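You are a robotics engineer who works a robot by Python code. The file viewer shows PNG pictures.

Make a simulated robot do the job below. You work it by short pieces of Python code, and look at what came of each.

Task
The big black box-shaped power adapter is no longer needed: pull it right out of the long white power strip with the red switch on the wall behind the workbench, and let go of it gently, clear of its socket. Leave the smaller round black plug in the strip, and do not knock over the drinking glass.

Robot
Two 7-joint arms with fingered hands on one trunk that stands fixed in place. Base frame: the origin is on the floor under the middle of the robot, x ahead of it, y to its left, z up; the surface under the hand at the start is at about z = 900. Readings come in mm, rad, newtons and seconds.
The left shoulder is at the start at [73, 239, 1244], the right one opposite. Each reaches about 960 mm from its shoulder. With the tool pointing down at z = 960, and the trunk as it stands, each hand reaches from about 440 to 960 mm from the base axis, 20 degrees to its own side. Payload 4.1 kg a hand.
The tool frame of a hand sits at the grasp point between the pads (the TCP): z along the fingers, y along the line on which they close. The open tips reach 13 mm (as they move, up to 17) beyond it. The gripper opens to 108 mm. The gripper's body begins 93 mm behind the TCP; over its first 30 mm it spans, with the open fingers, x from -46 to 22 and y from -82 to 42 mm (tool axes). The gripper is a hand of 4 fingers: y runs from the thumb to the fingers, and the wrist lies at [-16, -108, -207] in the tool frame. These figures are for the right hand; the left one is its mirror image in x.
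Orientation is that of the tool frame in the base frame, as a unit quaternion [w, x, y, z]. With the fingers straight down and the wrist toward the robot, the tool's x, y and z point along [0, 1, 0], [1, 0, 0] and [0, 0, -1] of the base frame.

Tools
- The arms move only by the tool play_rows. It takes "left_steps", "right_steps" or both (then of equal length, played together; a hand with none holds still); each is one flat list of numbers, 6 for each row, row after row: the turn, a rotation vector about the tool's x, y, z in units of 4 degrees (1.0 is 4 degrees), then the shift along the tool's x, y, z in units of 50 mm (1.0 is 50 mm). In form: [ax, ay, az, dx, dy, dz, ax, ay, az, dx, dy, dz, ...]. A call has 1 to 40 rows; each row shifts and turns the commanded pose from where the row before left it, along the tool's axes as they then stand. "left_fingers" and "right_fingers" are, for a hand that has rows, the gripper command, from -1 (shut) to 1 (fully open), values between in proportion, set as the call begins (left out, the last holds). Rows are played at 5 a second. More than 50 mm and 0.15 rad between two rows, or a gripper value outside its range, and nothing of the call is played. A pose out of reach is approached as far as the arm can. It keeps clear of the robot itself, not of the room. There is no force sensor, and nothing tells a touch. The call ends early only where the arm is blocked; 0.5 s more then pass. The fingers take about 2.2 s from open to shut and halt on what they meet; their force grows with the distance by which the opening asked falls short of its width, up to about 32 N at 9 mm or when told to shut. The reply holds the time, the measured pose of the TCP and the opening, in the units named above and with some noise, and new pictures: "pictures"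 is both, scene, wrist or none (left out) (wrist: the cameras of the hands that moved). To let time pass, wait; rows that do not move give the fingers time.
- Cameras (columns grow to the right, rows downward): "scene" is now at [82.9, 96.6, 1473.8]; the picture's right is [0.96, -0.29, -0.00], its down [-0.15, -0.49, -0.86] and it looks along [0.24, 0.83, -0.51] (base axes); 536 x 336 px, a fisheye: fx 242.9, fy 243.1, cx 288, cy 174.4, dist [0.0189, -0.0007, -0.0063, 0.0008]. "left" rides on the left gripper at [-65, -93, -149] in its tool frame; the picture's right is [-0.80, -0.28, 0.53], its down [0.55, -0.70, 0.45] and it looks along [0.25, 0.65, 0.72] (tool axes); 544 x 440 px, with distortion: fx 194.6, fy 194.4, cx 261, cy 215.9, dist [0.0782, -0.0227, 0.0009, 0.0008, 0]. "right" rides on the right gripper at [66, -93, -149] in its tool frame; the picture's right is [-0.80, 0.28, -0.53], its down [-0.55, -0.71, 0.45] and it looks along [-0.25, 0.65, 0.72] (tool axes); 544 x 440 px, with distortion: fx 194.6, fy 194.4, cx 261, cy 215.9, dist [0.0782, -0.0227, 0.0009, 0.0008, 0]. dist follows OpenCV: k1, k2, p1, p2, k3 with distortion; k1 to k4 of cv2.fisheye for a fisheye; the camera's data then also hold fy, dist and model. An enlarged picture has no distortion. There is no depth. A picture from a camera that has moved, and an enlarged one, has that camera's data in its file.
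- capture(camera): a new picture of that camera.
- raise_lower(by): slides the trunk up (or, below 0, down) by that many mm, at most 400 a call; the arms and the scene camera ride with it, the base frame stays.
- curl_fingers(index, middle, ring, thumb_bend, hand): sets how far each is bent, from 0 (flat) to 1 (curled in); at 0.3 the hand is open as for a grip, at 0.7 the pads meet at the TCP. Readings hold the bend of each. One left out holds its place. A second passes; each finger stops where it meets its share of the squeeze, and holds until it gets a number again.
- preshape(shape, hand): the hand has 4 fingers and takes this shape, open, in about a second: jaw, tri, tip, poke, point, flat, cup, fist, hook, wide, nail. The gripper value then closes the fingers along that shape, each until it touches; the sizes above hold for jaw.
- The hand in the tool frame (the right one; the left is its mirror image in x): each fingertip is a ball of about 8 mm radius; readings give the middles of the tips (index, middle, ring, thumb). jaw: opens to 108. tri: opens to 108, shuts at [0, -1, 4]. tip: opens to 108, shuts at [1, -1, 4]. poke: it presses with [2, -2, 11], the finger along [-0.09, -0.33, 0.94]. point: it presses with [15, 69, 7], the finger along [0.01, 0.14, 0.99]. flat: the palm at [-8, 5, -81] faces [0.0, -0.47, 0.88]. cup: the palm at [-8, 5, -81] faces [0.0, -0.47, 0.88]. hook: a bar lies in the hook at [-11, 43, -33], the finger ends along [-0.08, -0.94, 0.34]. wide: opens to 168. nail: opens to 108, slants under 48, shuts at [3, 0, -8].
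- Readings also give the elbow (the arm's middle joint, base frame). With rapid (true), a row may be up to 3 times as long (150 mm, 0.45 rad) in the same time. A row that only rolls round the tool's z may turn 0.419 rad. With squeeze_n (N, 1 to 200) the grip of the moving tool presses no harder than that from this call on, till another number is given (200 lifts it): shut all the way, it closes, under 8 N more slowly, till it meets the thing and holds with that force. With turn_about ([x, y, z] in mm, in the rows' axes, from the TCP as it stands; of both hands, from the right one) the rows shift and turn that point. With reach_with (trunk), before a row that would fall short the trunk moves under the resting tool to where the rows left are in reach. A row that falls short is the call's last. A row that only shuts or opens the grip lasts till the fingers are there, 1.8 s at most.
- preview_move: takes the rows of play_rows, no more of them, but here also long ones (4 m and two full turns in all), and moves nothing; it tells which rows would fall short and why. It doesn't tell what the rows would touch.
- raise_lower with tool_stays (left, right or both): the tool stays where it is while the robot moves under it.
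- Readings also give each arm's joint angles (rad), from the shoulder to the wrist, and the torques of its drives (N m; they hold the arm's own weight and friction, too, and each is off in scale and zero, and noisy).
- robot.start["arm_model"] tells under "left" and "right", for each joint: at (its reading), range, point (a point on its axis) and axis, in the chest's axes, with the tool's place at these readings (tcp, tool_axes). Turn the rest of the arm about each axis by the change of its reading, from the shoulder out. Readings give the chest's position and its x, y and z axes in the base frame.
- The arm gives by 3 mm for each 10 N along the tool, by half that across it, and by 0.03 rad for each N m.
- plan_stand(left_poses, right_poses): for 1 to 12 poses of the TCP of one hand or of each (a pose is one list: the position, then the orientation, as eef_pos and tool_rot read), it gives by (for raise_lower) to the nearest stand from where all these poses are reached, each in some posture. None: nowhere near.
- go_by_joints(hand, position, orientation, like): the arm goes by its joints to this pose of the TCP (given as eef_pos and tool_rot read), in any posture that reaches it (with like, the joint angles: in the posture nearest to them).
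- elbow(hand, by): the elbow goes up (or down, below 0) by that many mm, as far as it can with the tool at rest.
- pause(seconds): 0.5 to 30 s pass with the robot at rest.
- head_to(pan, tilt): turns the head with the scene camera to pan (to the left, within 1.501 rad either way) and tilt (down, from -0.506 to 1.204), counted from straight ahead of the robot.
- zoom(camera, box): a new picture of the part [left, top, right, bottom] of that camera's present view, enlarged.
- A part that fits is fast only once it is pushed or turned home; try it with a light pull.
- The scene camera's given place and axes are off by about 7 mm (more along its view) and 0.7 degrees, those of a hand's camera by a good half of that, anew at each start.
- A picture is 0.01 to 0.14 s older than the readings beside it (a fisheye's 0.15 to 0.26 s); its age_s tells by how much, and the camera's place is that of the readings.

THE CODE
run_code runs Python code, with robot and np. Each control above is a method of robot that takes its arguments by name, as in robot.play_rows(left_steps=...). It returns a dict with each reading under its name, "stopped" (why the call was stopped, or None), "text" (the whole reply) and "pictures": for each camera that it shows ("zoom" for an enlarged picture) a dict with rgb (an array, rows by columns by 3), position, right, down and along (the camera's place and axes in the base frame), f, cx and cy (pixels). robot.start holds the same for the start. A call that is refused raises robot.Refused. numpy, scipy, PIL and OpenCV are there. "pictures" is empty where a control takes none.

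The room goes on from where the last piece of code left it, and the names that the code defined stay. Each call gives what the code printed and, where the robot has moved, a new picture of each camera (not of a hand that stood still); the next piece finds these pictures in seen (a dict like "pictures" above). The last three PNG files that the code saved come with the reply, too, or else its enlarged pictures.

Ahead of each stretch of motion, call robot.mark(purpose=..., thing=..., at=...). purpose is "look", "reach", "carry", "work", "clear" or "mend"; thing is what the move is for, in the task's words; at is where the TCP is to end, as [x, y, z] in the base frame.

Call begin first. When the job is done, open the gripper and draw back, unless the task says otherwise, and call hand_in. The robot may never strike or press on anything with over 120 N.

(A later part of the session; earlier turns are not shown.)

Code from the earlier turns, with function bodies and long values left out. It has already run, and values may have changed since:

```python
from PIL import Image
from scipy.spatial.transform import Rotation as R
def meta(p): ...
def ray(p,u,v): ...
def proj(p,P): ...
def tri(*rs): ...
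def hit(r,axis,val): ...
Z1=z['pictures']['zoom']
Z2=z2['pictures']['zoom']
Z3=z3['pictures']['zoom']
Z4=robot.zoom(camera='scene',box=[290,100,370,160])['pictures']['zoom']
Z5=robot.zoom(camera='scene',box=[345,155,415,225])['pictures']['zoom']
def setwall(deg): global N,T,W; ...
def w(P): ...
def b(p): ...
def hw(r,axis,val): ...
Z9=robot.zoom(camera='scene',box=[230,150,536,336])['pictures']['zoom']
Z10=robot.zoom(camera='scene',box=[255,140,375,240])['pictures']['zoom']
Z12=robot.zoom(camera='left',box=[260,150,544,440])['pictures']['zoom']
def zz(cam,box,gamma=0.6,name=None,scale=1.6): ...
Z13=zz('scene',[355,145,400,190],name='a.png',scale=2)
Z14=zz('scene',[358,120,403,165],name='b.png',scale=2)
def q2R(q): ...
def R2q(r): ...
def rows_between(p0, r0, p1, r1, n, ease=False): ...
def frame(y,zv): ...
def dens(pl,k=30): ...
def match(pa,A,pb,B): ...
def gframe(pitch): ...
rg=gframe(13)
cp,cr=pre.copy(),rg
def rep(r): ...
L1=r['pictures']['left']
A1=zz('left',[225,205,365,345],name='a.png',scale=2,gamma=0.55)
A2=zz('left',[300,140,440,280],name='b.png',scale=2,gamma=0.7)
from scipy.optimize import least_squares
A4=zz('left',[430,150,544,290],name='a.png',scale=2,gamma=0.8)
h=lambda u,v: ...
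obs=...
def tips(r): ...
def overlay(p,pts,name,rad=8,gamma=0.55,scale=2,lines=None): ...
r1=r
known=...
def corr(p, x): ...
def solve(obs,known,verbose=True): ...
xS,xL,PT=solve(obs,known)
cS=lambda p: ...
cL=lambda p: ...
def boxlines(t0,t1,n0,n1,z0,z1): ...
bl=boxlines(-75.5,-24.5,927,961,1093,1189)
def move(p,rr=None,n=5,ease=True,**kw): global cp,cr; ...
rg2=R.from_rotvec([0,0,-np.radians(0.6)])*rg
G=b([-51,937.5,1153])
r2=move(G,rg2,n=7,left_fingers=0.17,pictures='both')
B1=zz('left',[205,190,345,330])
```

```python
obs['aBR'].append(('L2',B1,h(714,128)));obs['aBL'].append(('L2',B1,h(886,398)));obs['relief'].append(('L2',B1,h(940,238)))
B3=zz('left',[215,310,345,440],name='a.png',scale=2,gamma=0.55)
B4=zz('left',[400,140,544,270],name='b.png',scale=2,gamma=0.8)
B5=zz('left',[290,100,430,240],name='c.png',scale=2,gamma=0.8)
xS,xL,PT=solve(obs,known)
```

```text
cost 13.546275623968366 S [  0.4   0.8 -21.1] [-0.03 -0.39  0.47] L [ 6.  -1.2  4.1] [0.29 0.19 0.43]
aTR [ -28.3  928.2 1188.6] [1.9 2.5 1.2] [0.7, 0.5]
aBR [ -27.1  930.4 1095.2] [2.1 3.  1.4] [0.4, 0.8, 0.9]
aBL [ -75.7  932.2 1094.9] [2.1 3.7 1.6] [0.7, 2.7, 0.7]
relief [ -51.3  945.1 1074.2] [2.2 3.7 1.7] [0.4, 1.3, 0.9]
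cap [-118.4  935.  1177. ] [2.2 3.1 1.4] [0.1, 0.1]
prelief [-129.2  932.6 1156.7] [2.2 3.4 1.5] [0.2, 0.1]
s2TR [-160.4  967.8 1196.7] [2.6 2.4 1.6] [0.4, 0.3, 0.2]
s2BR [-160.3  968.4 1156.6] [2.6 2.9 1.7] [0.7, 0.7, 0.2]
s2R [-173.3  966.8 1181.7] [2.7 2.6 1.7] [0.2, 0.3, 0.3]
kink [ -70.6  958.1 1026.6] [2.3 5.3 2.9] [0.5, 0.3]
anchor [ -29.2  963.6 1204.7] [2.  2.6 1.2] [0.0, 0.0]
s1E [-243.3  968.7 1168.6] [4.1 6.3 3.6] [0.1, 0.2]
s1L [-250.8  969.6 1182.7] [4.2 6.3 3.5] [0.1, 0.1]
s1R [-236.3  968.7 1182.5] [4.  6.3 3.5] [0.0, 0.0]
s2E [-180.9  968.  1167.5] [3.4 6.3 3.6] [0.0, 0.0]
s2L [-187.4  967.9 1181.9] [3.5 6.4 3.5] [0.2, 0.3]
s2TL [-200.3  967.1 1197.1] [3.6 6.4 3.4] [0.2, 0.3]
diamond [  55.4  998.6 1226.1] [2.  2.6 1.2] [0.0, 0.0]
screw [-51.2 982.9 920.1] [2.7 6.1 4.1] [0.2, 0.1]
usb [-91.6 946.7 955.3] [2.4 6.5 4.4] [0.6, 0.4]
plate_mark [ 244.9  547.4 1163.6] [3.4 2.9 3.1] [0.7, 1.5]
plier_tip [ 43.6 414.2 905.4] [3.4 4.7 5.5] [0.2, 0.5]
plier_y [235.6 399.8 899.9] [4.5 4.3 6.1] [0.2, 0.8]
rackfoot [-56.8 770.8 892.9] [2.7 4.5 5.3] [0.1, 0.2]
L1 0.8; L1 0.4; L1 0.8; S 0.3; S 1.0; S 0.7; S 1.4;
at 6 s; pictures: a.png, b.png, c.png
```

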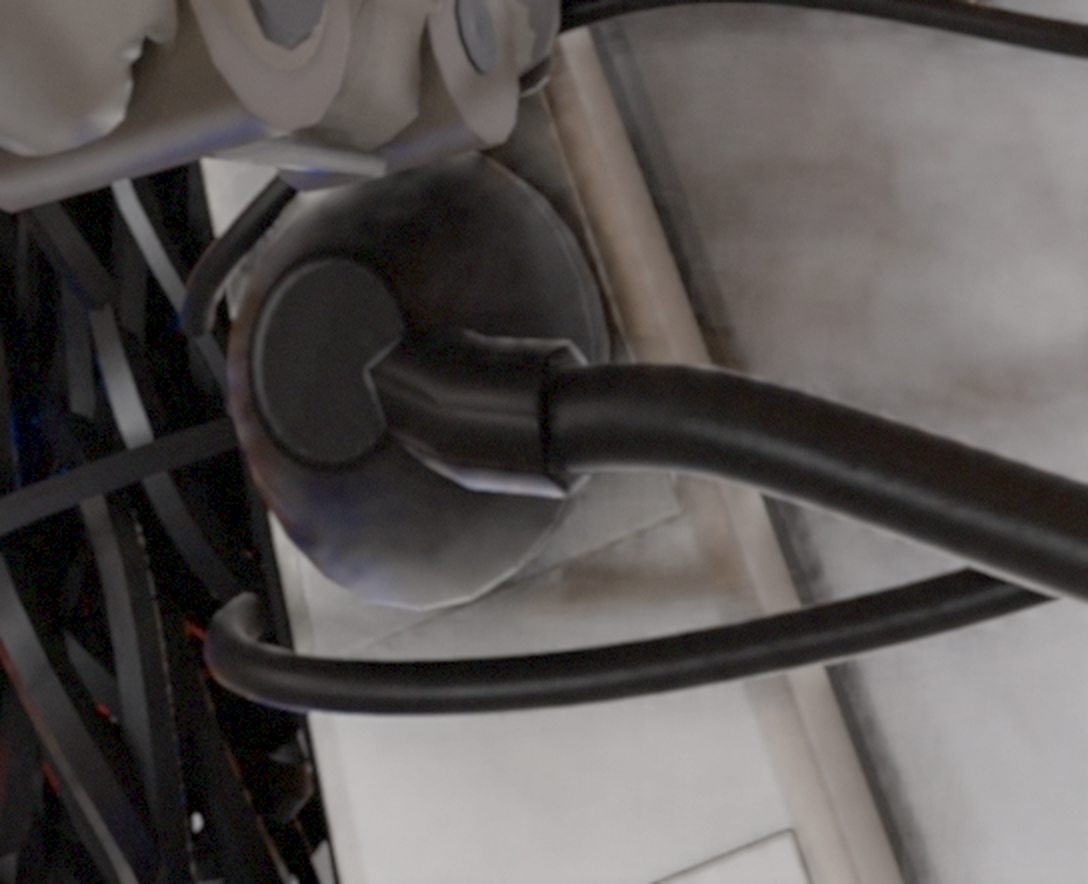

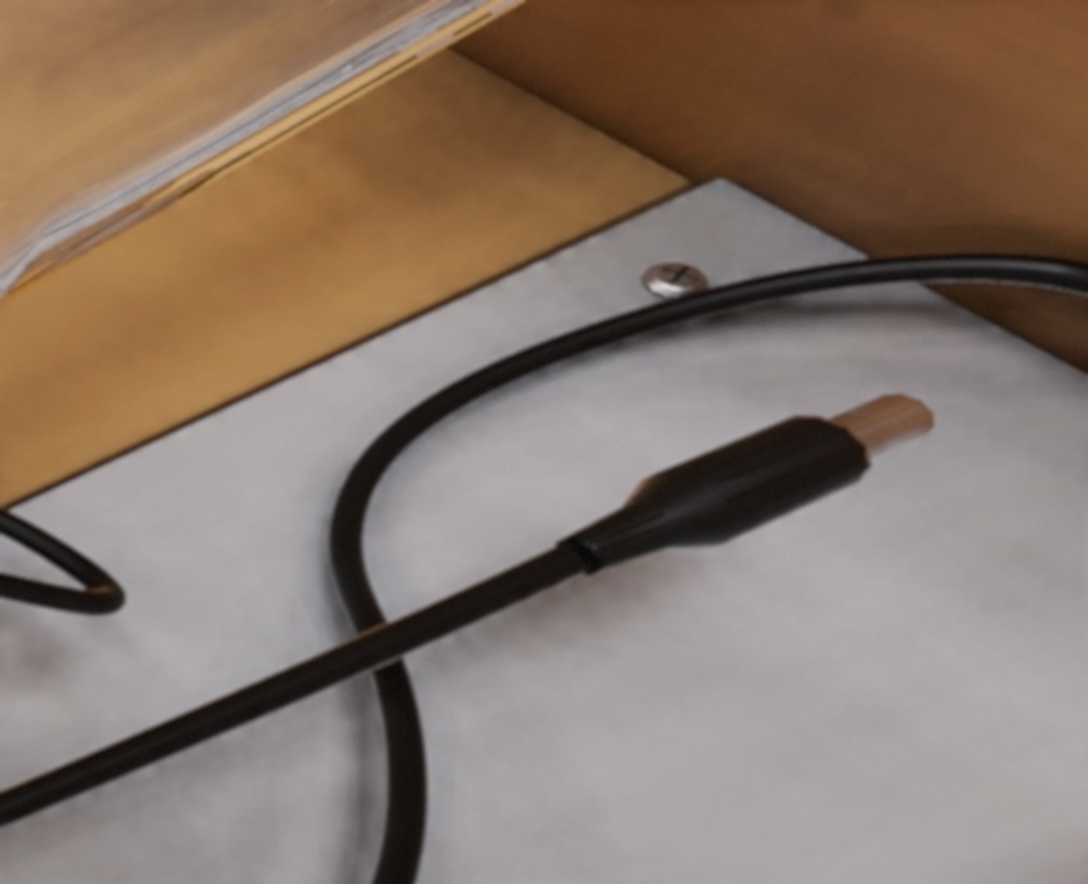

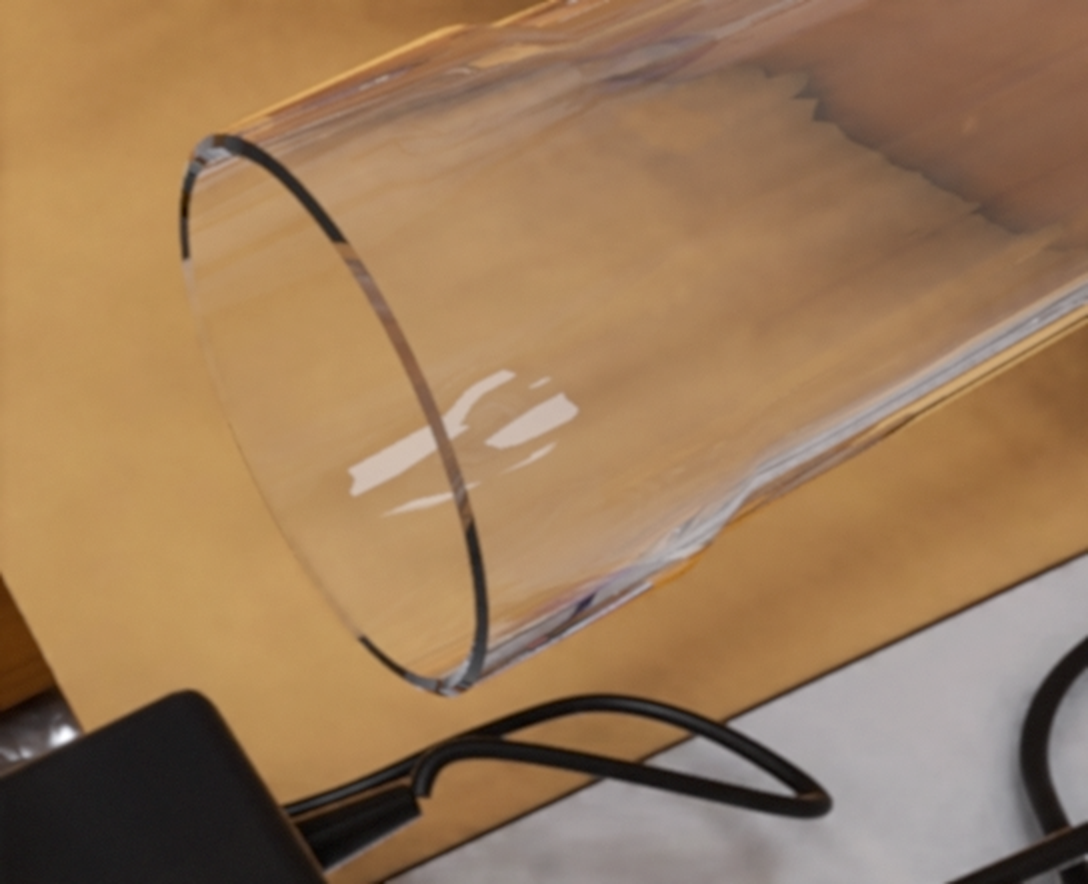

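```python
obs['cap'].append(('L2',B3,h(328,362)));obs['screw'].append(('L2',B4,h(674,281)));obs['usb'].append(('L2',B4,h(920,410)))
obs['s2BR'].append(('L2',B3,h(792,831)))
obs['boardcorner']=[('L1',A4,h(592,280)),('L2',B4,h(722,179))]
xS,xL,PT=solve(obs,known,verbose=False)
print({k:w(PT[k]).tolist() for k in ('aTR','aBR','aBL','relief','anchor','boardcorner','cap','usb','screw')})
rim=[(cL(B5),[(215,140),(185,230),(340,240),(470,520),(450,688),(362,637),(240,440)]),(cL(A2),[(262,165),(243,245),(365,240),(485,470),(465,583),(398,543)]),(cS(Z13),[(455,585),(570,686),(730,718),(882,655),(812,570),(550,522)])]
def rres(x):
    o=[]
    for p,l in rim:
        for uv in l:
            o_,d=ray(p,*h(*uv));P=W@(o_+d*(x[2]-o_[2])/d[2]);o.append(np.hypot(P[0]-x[0],P[1]-x[1])-x[3])
    return o
s=least_squares(rres,[-10,910,1060,40]);print('rim',s.x.round(1),np.round(s.fun,1));GL=s.x
r3=move(b([-51,941.5,1153]),n=2)
robot.mark(purpose='work',thing='big black box-shaped power adapter',at=[float(x) for x in cp])
r3=robot.play_rows(left_steps=[0]*6,left_fingers=-1,pictures='both');rep(r3)
print(r3['left_bend'])
C1=zz('left',[205,190,345,330])
overlay(cL(C1),tips(r3),'a.png',lines=boxlines(-76,-26,929,961,1095,1189))
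```

```text
cost 17.833149169371048 S [ -0.8   0.5 -19.4] [ 0.05 -0.28  0.65] L [ 5.2 -1.9  5.4] [0.09 0.34 0.64]
L1 0.8; L1 0.5; L1 0.8; S 0.2; S 1.2; S 0.9; S 1.6; {'aTR': [-28.0, 928.3, 1188.9], 'aBR': [-27.1, 930.4, 1095.7], 'aBL': [-75.4, 931.8, 1095.6], 'relief': [-51.3, 944.9, 1074.8], 'anchor': [-28.8, 963.8, 1204.9], 'boardcorner': [-33.5, 1002.8, 884.8], 'cap': [-118.4, 934.2, 1177.9], 'usb': [-92.0, 952.1, 952.9], 'screw': [-51.1, 989.0, 917.4]}
rim [  -8.6  911.8 1063.8   41.7] [-0.4 -1.4 -0.3  0.5  0.8  1.2  1.1  1.3  0.3  0.7  0.1 -1.3 -1.   0.1
 -0.5 -0.1 -0.3 -0.6 -0.1]
t 7.1 tcp [ -51.8  939.2 1154.1] cmd [ -51.   941.5 1153. ] rot err deg [ 0.23 -0.24 -0.  ] width 62.5 stopped None
tips [[-12.7, 941.5, 1145.2], [-12.9, 946.1, 1163.1], [-11.6, 945.5, 1180.8], [-92.5, 942.7, 1157.8]]
q [-0.14, 1.197, 0.323, 1.852, 0.703, -0.515, -0.89] tau [9.19, 20.13, 8.07, 2.19, -1.13, 1.22, 0.19] elbow [-359.7  483.6 1112. ]
t 8.5 tcp [ -51.5  939.6 1154.3] cmd [ -51.   941.5 1153. ] rot err deg [-0.03 -0.2  -0.08] width 42.4 stopped None
tips [[-21.3, 941.3, 1145.3], [-19.4, 945.5, 1162.8], [-18.3, 946.3, 1180.1], [-79.3, 943.2, 1155.8]]
q [-0.141, 1.199, 0.323, 1.85, 0.707, -0.511, -0.892] tau [8.61, 19.77, 7.78, 1.67, -1.16, 0.85, 0.24] elbow [-359.7  483.6 1112. ]
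[0.52, 0.52, 0.52, 0.55]
at 9 s; pictures: scene, left, a.png
```

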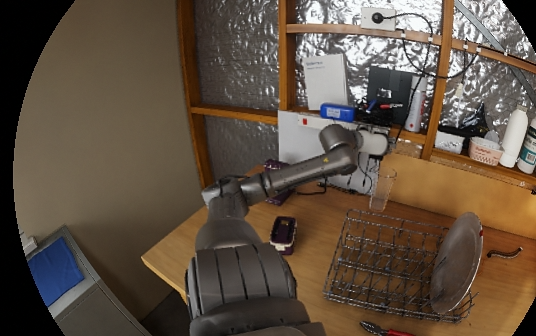

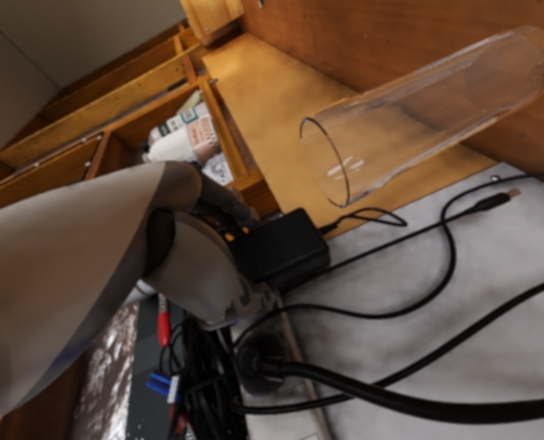

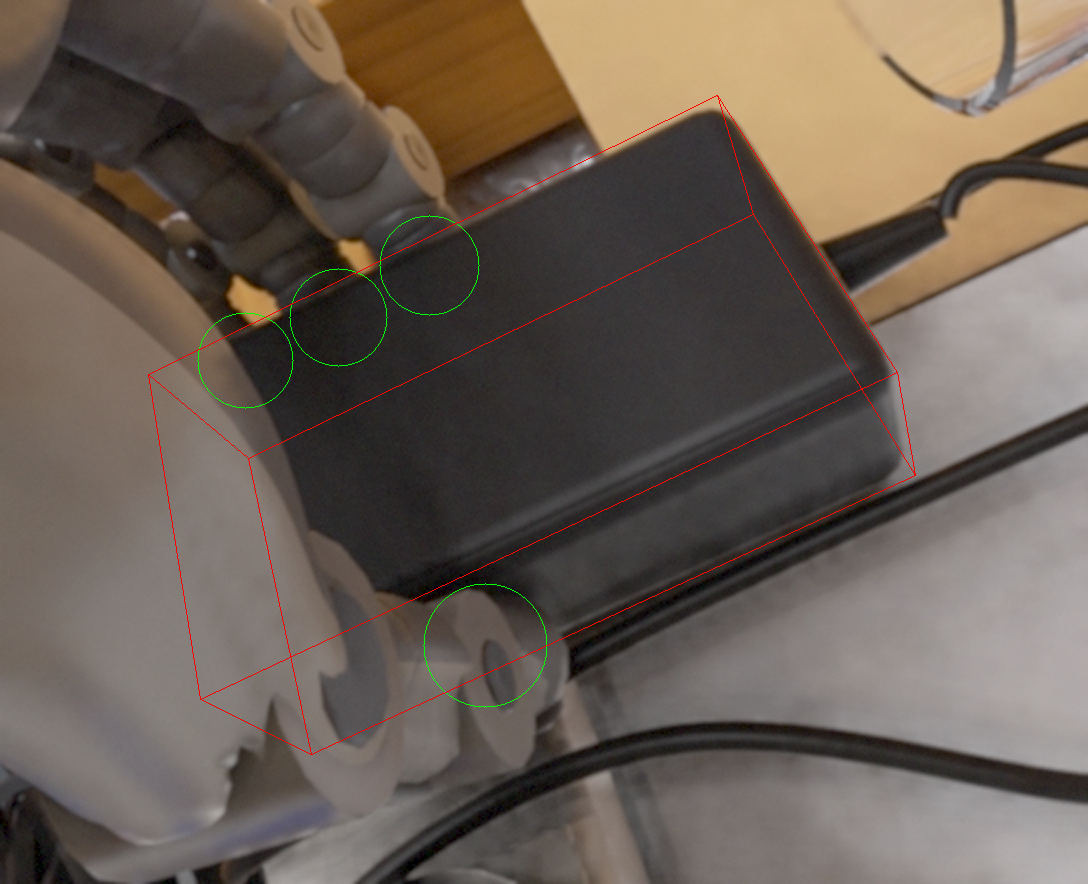

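```python
C2=zz('left',[245,255,315,325],name='a.png',scale=2,gamma=0.45)
C3=zz('scene',[350,115,405,170],name='b.png',scale=2)
C4=zz('left',[400,140,544,270],name='c.png',scale=2,gamma=0.8)
```

```text
at 9 s; pictures: a.png, b.png, c.png
```

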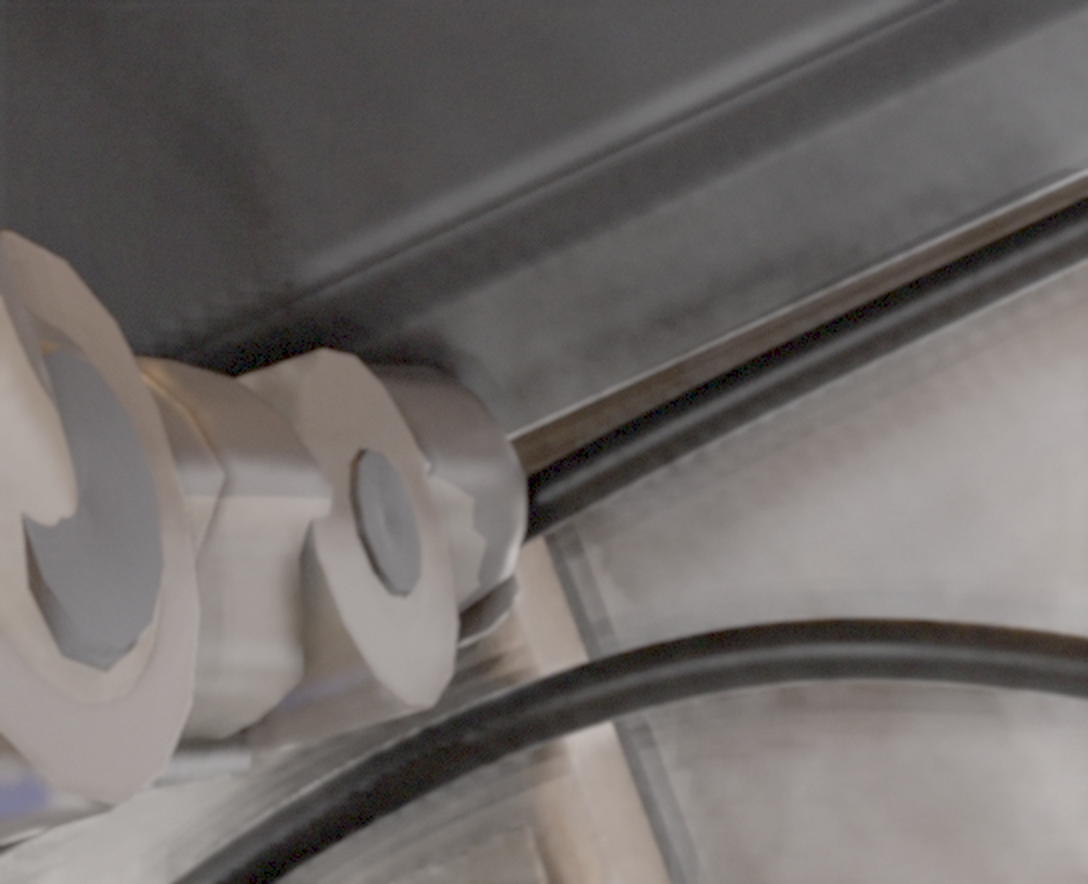

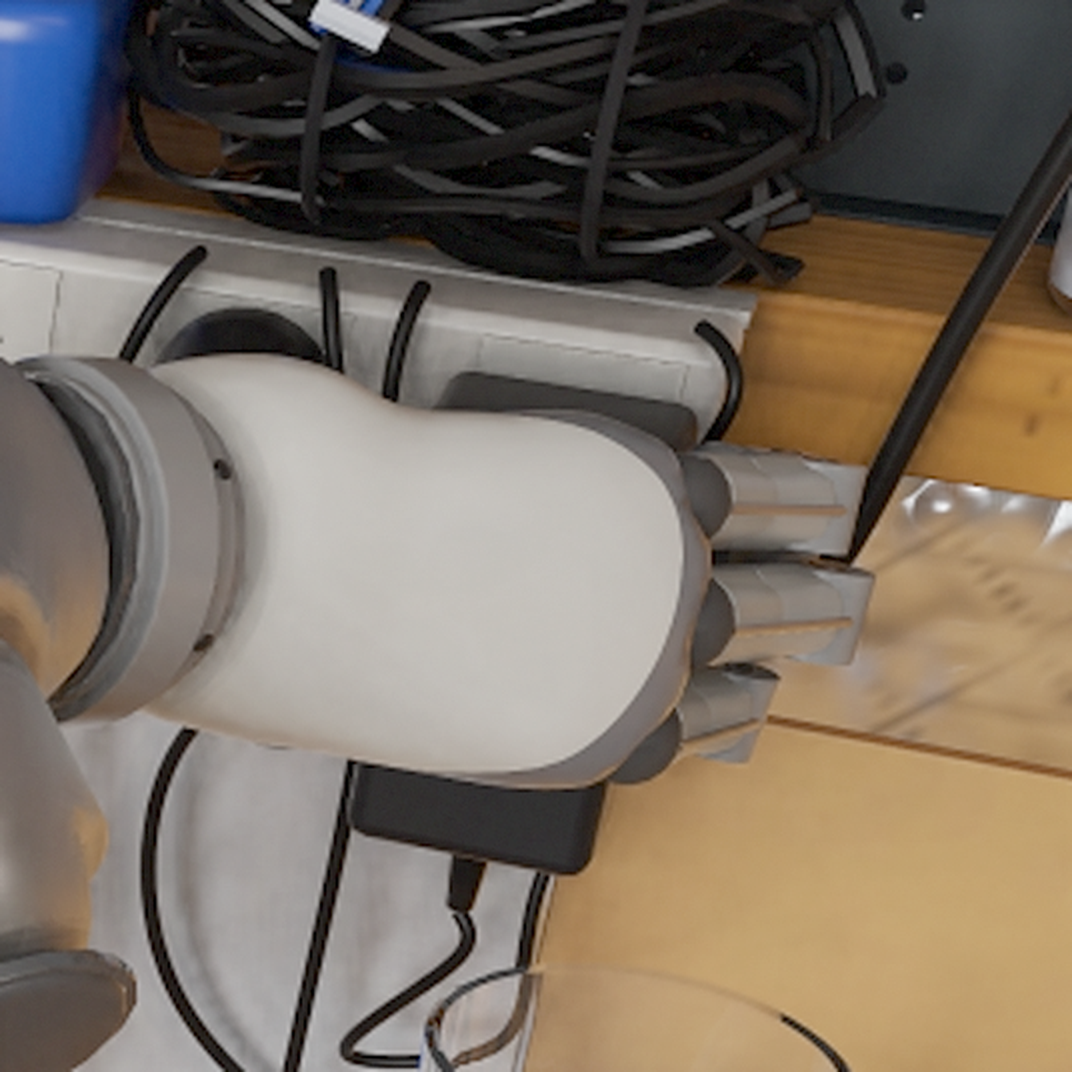

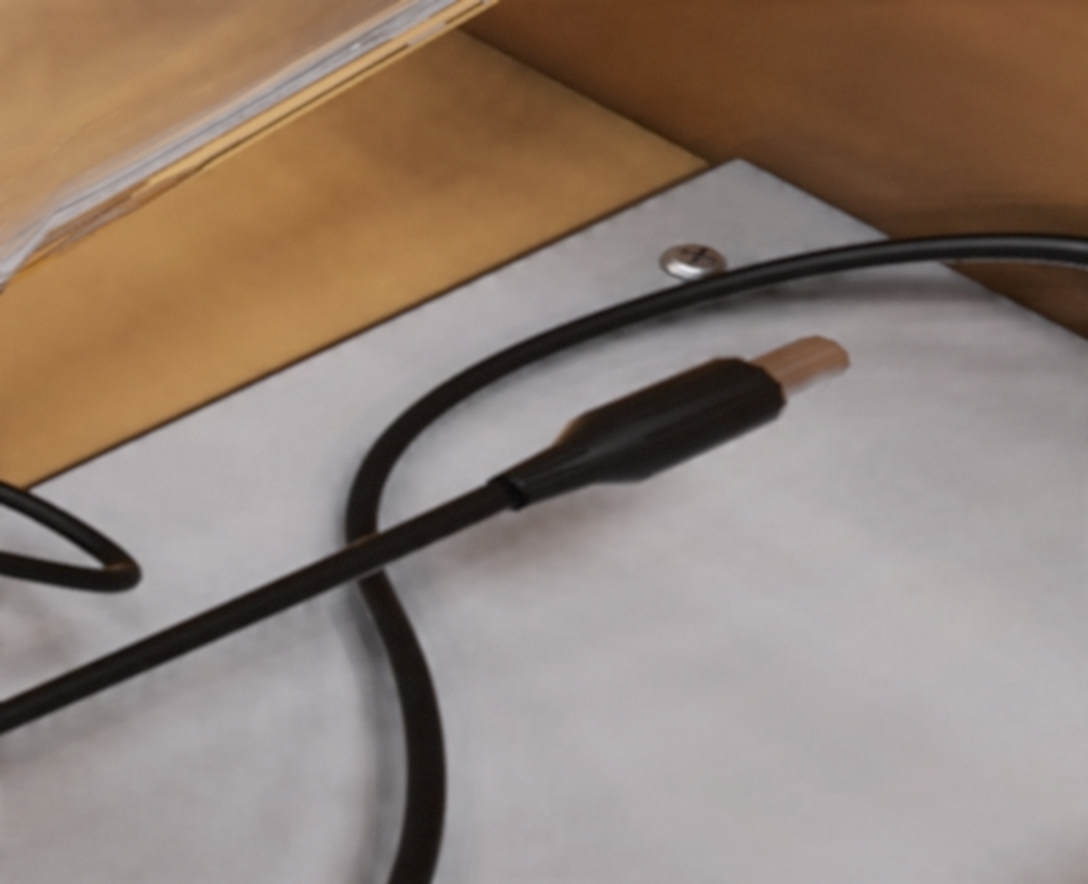

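```python
nw=R.from_rotvec([0,0,-np.radians(0.6)]).apply(N)
Pg=cp.copy()
tgt=cp-nw*32
robot.mark(purpose='work',thing='big black box-shaped power adapter',at=[float(x) for x in tgt])
r4=move(tgt,n=9,pictures='both')
D1=zz('left',[205,190,345,330],name='a.png',scale=2,gamma=0.5)
D2=zz('scene',[345,110,415,180],name='b.png',scale=2)
```

```text
t 11.2 tcp [ -52.3  907.5 1154.8] cmd [ -51.3  909.5 1153. ] rot err deg [ 0.05 -0.17 -0.02] width 34.7 stopped None
tips [[-21.9, 909.9, 1144.7], [-21.3, 914.9, 1163.1], [-20.8, 913.5, 1181.2], [-81.3, 911.1, 1156.1]]
q [-0.204, 1.154, 0.38, 1.962, 0.644, -0.569, -0.848] tau [8.86, 19.17, 8.18, 3.16, -1.37, 1.28, 0.23] elbow [-371.6  464.7 1099.9]
at 11 s; pictures: scene, left, a.png, b.png
```

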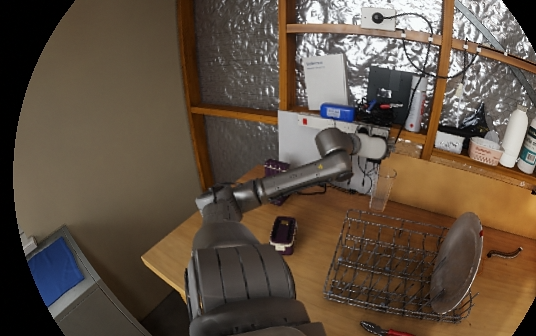

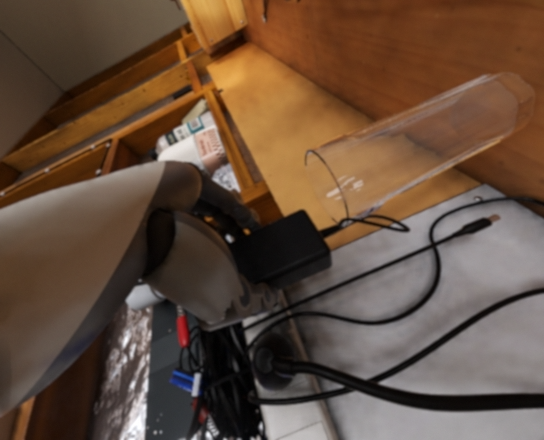

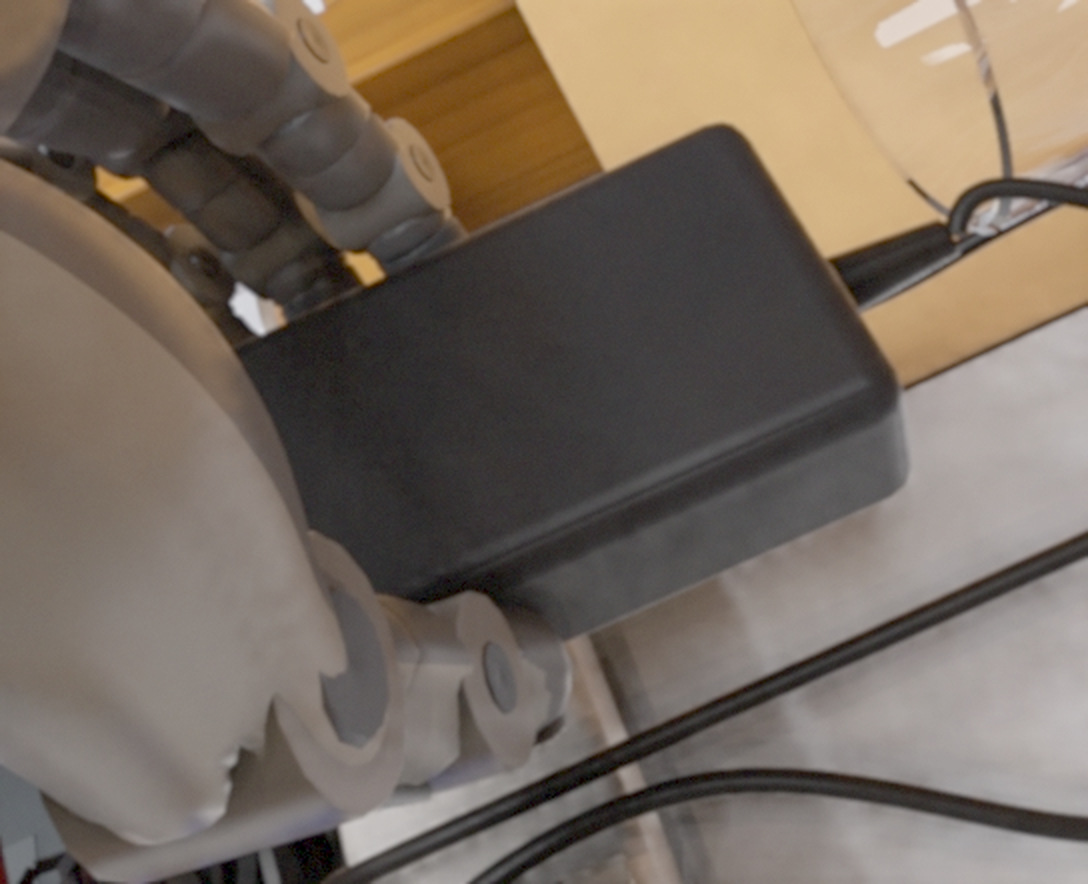

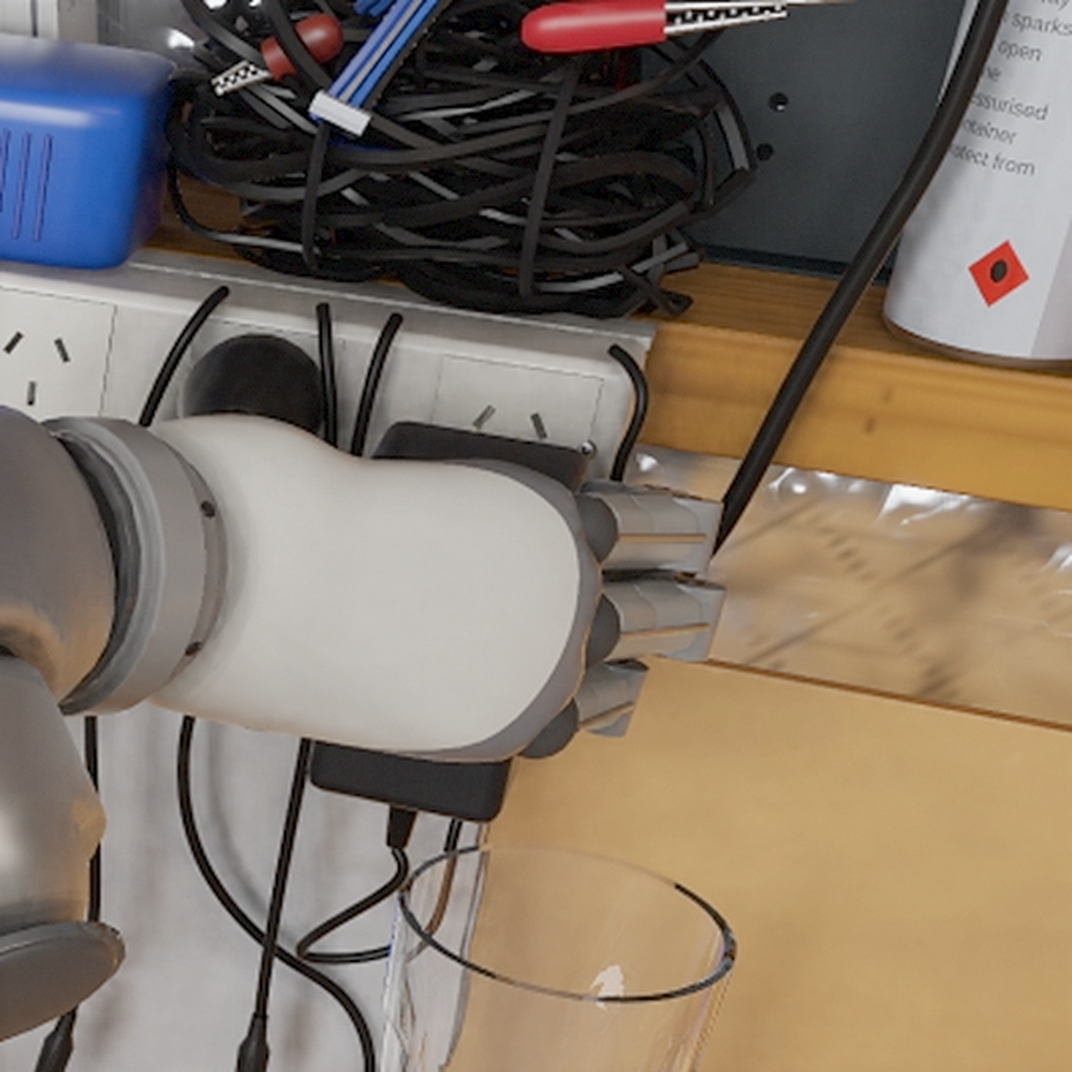

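```python
def match2(pa,A,pb,B,scale=2):
    rb=[ray(pb,*(x/scale)) for x in dens(B,20)];out=[]
    for a in A:
        ra=ray(pa,a[0]/scale,a[1]/scale)
        res=[tri(ra,r) for r in rb]
        cost=[e[0]+0.02*abs(w(P)[1]-955) for P,e in res]
        i=int(np.argmin(cost));print(a,w(res[i][0]),res[i][1],round(i/20,2));out.append(w(res[i][0]))
    return np.array(out)
a1=match2(cS(Z13),[(486,462),(494,487),(475,517),(430,550),(390,580),(370,602)],cL(A2),[(437,672),(443,650),(465,634),(520,636),(600,654),(680,674),(740,682),(755,678)])
a2=match2(cS(Z13),[(400,610),(450,610),(500,603),(540,578),(552,520),(562,470),(578,430)],cL(A2),[(755,678),(720,645),(660,604),(600,583),(560,581),(510,594),(440,622),(380,645),(325,660)])
full=np.vstack([a1,a2,[[-24,955,1110],[-17,955,1140],[-15,955,1175],[-19,956,1192],[-24,960,1202],[-29,964,1205]]])
print(np.linalg.norm(np.diff(full,axis=0),axis=1).sum())
for uv in [(590,740),(640,660),(690,520),(702,420),(685,345),(660,318)]: print(hw(ray(cS(Z14),*h(*uv)),1,956))
D3=zz('left',[320,170,430,280],name='a.png',scale=2,gamma=0.8)
D4=zz('left',[440,50,544,240],name='b.png',scale=2,gamma=0.8)
```

```text
(486, 462) [ -51.   943.7 1074.7] [0.2, 0.2] 0.0
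(494, 487) [ -48.3  941.4 1070.5] [0.0, 0.0] 1.3
(475, 517) [ -51.   939.8 1063.4] [0.0, 0.0] 2.55
(430, 550) [ -59.   943.8 1051.2] [0.1, 0.1] 3.85
(390, 580) [ -66.7  952.2 1037.6] [0.0, 0.0] 5.1
(370, 602) [ -70.5  956.4 1028.8] [0.0, 0.0] 6.3
(400, 610) [ -64.5  966.4 1022.9] [0.0, 0.0] 0.4
(450, 610) [ -52.9  950.4 1034. ] [0.0, 0.0] 2.15
(500, 603) [ -43.6  963.3 1031.5] [0.0, 0.0] 2.65
(540, 578) [ -36.4  963.5 1039.6] [0.1, 0.1] 4.05
(552, 520) [ -36.3  959.  1056.5] [0.0, 0.0] 5.45
(562, 470) [ -36.3  957.2 1069.7] [0.1, 0.1] 6.4
(578, 430) [ -34.8  957.5 1079.9] [0.1, 0.1] 7.3
294.771916435761
[ -24.5  956.  1115.2]
[ -18.3  956.  1134.8]
[ -14.8  956.  1166.6]
[ -16.8  956.  1187.8]
[ -22.9  956.  1202.7]
[ -28.6  956.  1207.5]
at 11 s; pictures: a.png, b.png
```

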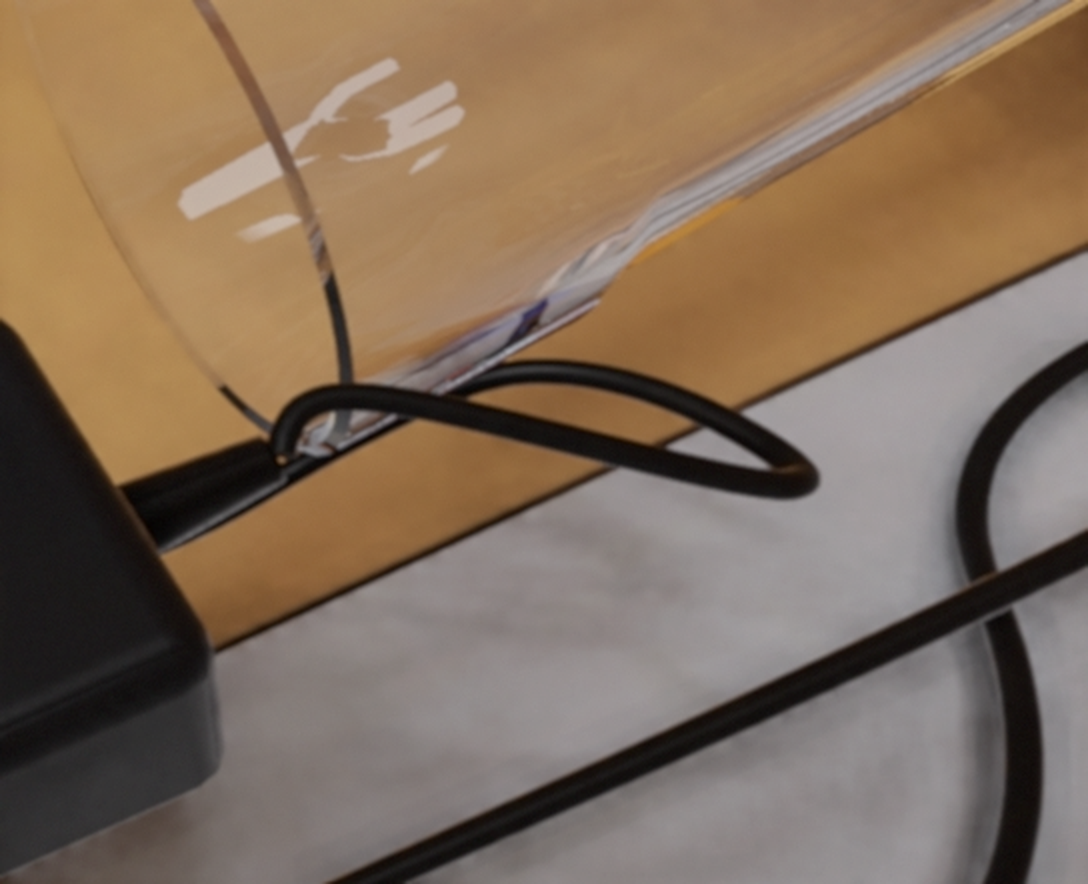

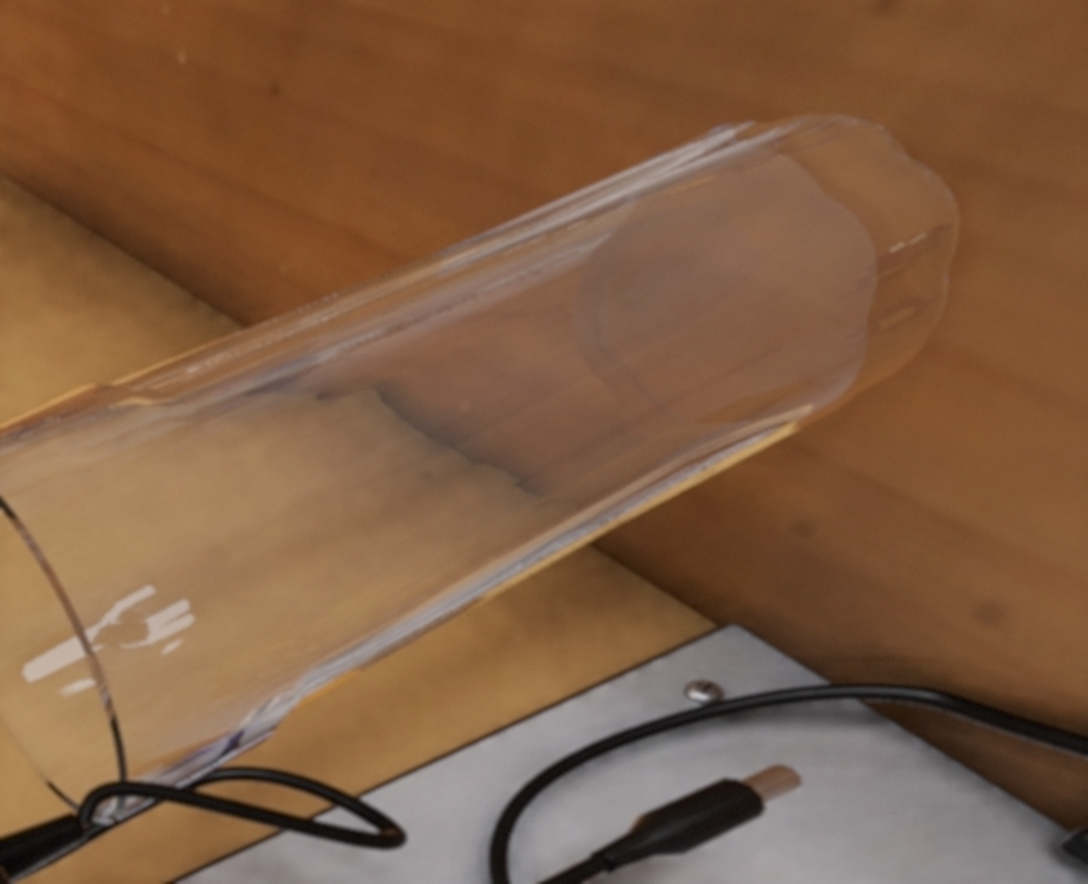

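```python
L4=r4['pictures']['left']
def up(p,name,scale=2,gamma=0.7):
    im=(255*(p['rgb']/255.)**gamma).astype(np.uint8)
    Image.fromarray(im).resize((int(im.shape[1]*scale),int(im.shape[0]*scale)),Image.LANCZOS).save(name)
up(L1,'a.png');up(Z10,'b.png');up(Z3,'c.png')
```

```text
at 11 s; pictures: a.png, b.png, c.png
```

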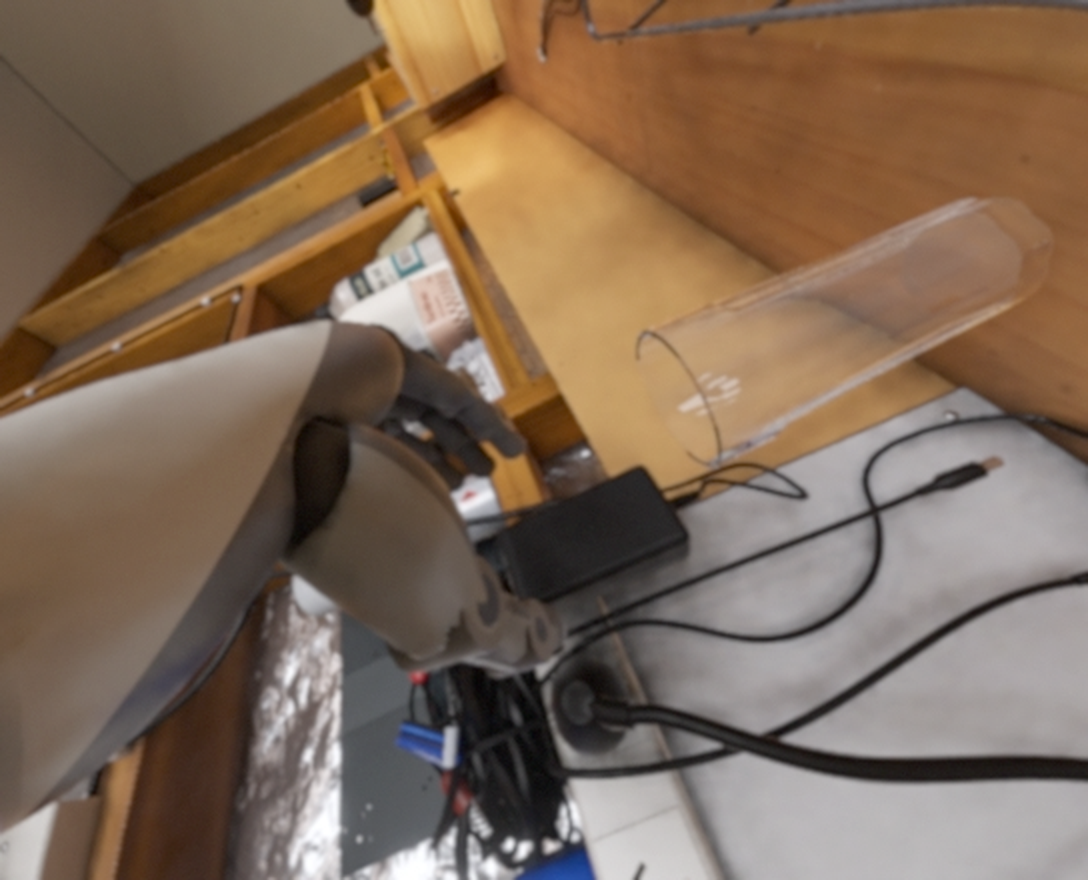

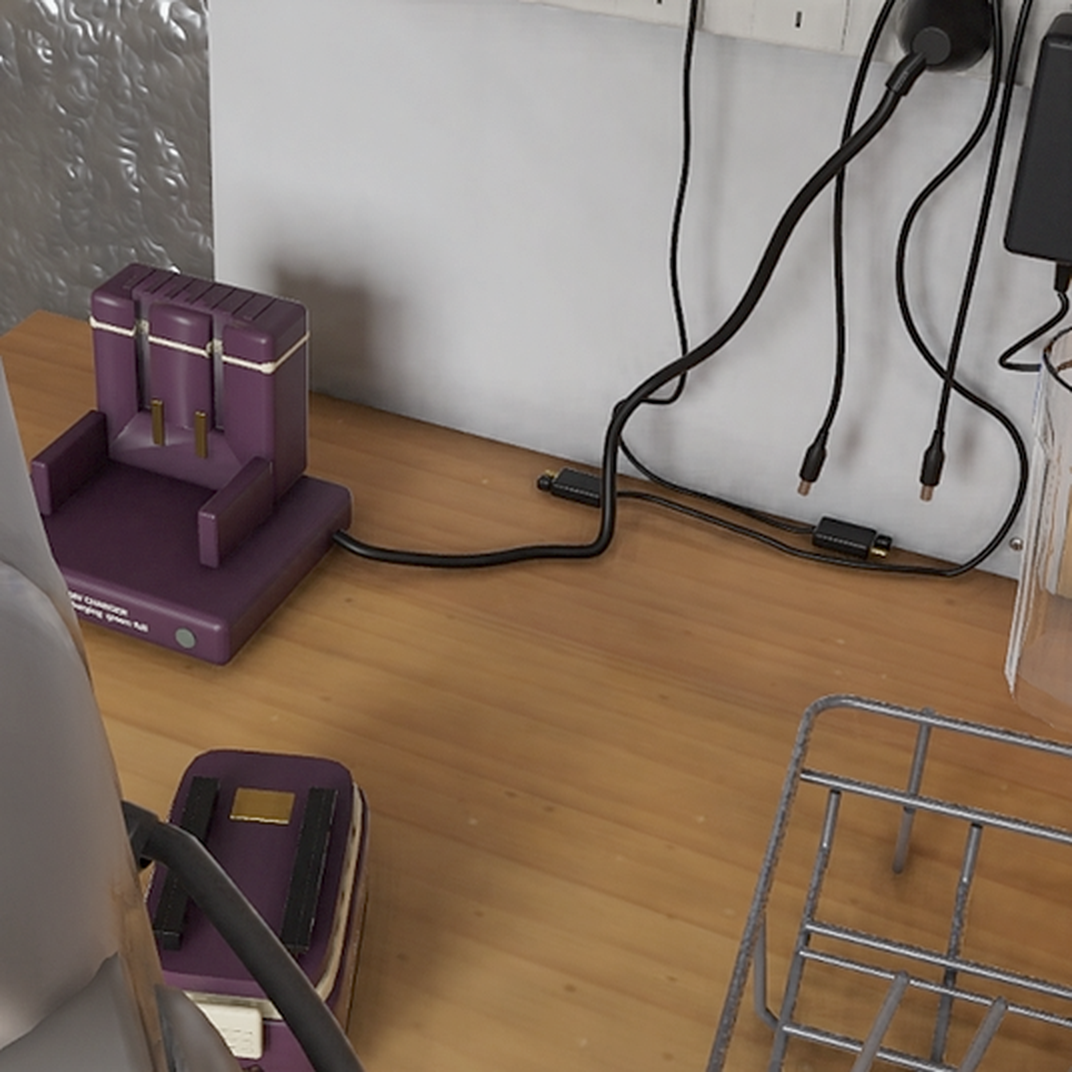

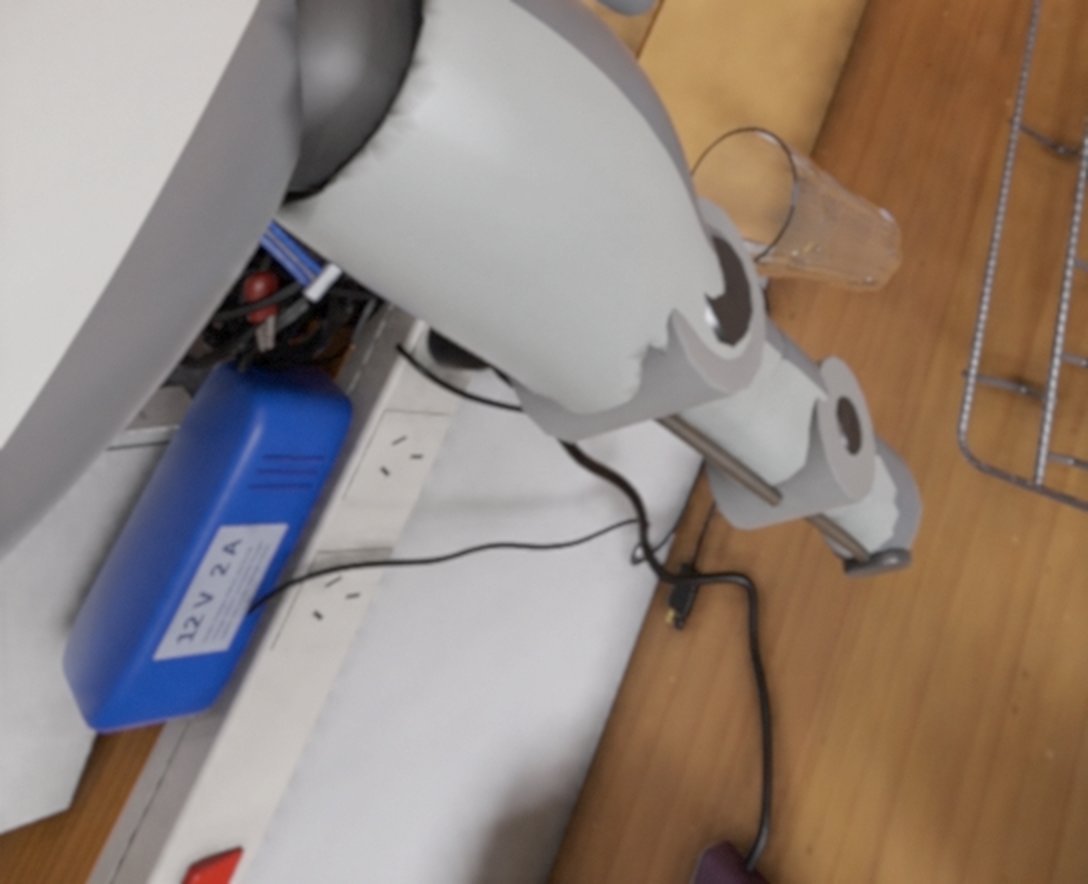

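```python
obs['hdmi_tip']=[('S',Z10,h(543,482)),('L0',Z3,h(676,626))]
obs['chg_in']=[('S',Z10,h(338,537)),('L0',Z3,h(750,868))]
obs['cord_knee']=[('S',Z10,h(603,546)),('L0',Z3,h(748,582))]
obs['rackfoot']=[('S',Z10,h(899,870)),('L0',Z3,h(1040,392))]
obs['racktop']=[('S',Z10,h(927,716)),('L0',Z3,h(968,376))]
obs['boardcorner'].append(('L4',D4,h(733,626)));obs['screw'].append(('L4',D4,h(704,690)))
obs['usb2']=[('S',Z10,h(817,440)),('L1',L1,h(1076,579))]
xS,xL,PT=solve(obs,known,verbose=False)
print();print({k:w(PT[k]).tolist() for k in ('hdmi_tip','chg_in','cord_knee','rackfoot','racktop','boardcorner','screw','anchor','usb','usb2','relief')})
pc1=match2(cS(Z10),[(897,92),(870,130),(835,165),(795,212),(765,270),(735,322)],cL(L1),[(630,714),(680,718),(740,740),(820,764),(900,768),(1000,768),(1087,768)])
pc2=match2(cS(Z10),[(765,270),(735,322),(690,360),(650,385),(620,415),(608,470),(603,546),(520,553),(420,562)],cL(Z3),[(565,445),(600,468),(630,490),(643,525),(650,560),(670,578),(710,578),(748,582),(755,650),(765,720),(765,810),(750,868)])
for zb in (895,900):
    print(zb,[hw(ray(cL(D4),*h(*uv)),2,zb)[:2].tolist() for uv in [(835,115),(958,215),(940,320),(855,390),(733,626)]],[hw(ray(cS(Z5),*uv),2,zb)[:2].tolist() for uv in [(176,378),(285,395),(235,416)]])
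```

```text
cost 22.151566516140434 S [ -0.1   0.3 -18.9] [ 0.1  -0.33  0.73] L [ 5.2 -1.8  5. ] [0.11 0.35 0.71]
L1 0.7; L1 0.5; L1 0.9; S 0.1; S 1.1; S 0.8; S 1.4; 
{'hdmi_tip': [-284.4, 969.1, 901.3], 'chg_in': [-350.4, 859.1, 916.2], 'cord_knee': [-236.2, 923.2, 903.8], 'rackfoot': [-57.7, 765.2, 897.6], 'racktop': [-60.1, 787.1, 959.6], 'boardcorner': [-36.1, 999.7, 888.5], 'screw': [-52.0, 989.7, 917.3], 'anchor': [-28.9, 963.9, 1205.1], 'usb': [-92.6, 951.5, 953.5], 'usb2': [-141.2, 932.8, 986.7], 'relief': [-51.5, 945.1, 1074.9]}
(897, 92) [-132.1  954.8 1148. ] [0.1, 0.1] 0.6
(870, 130) [-138.8  940.9 1134.9] [0.0, 0.0] 1.25
(835, 165) [-150.9  938.5 1117.5] [0.0, 0.0] 2.2
(795, 212) [-168.6  957.  1083.4] [0.7, 0.7] 3.6
(765, 270) [-178.5  955.3 1052.9] [0.9, 0.9] 4.75
(735, 322) [-187.   945.2 1028.7] [1.2, 1.2] 5.95
(765, 270) [-178.9  956.1 1052.6] [0.5, 0.5] 0.85
(735, 322) [-186.9  940.5 1031.7] [0.1, 0.1] 2.05
(690, 360) [-207.2  944.2 1005.2] [0.1, 0.1] 3.0
(650, 385) [-226.2  947.7  985. ] [0.1, 0.1] 3.85
(620, 415) [-236.4  938.7  970.2] [0.7, 0.7] 4.95
(608, 470) [-244.6  950.8  929.9] [0.1, 0.1] 5.5
(603, 546) [-236.3  923.2  903.8] [0.1, 0.1] 7.0
(520, 553) [-270.7  900.3  903.7] [0.2, 0.2] 8.15
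(420, 562) [-313.5  875.5  901.6] [0.0, 0.0] 9.5
895 [[-7.0, 886.3], [-32.2, 896.6], [-38.9, 913.5], [-33.8, 930.8], [-39.9, 994.7]] [[-38.9, 908.4], [20.7, 919.0], [-2.7, 887.2]]
900 [[-10.0, 883.3], [-34.7, 893.4], [-41.3, 909.9], [-36.2, 926.8], [-42.2, 989.3]] [[-38.6, 901.6], [20.5, 912.1], [-2.7, 880.6]]
at 11 s; pictures: none, as the robot has not moved
```

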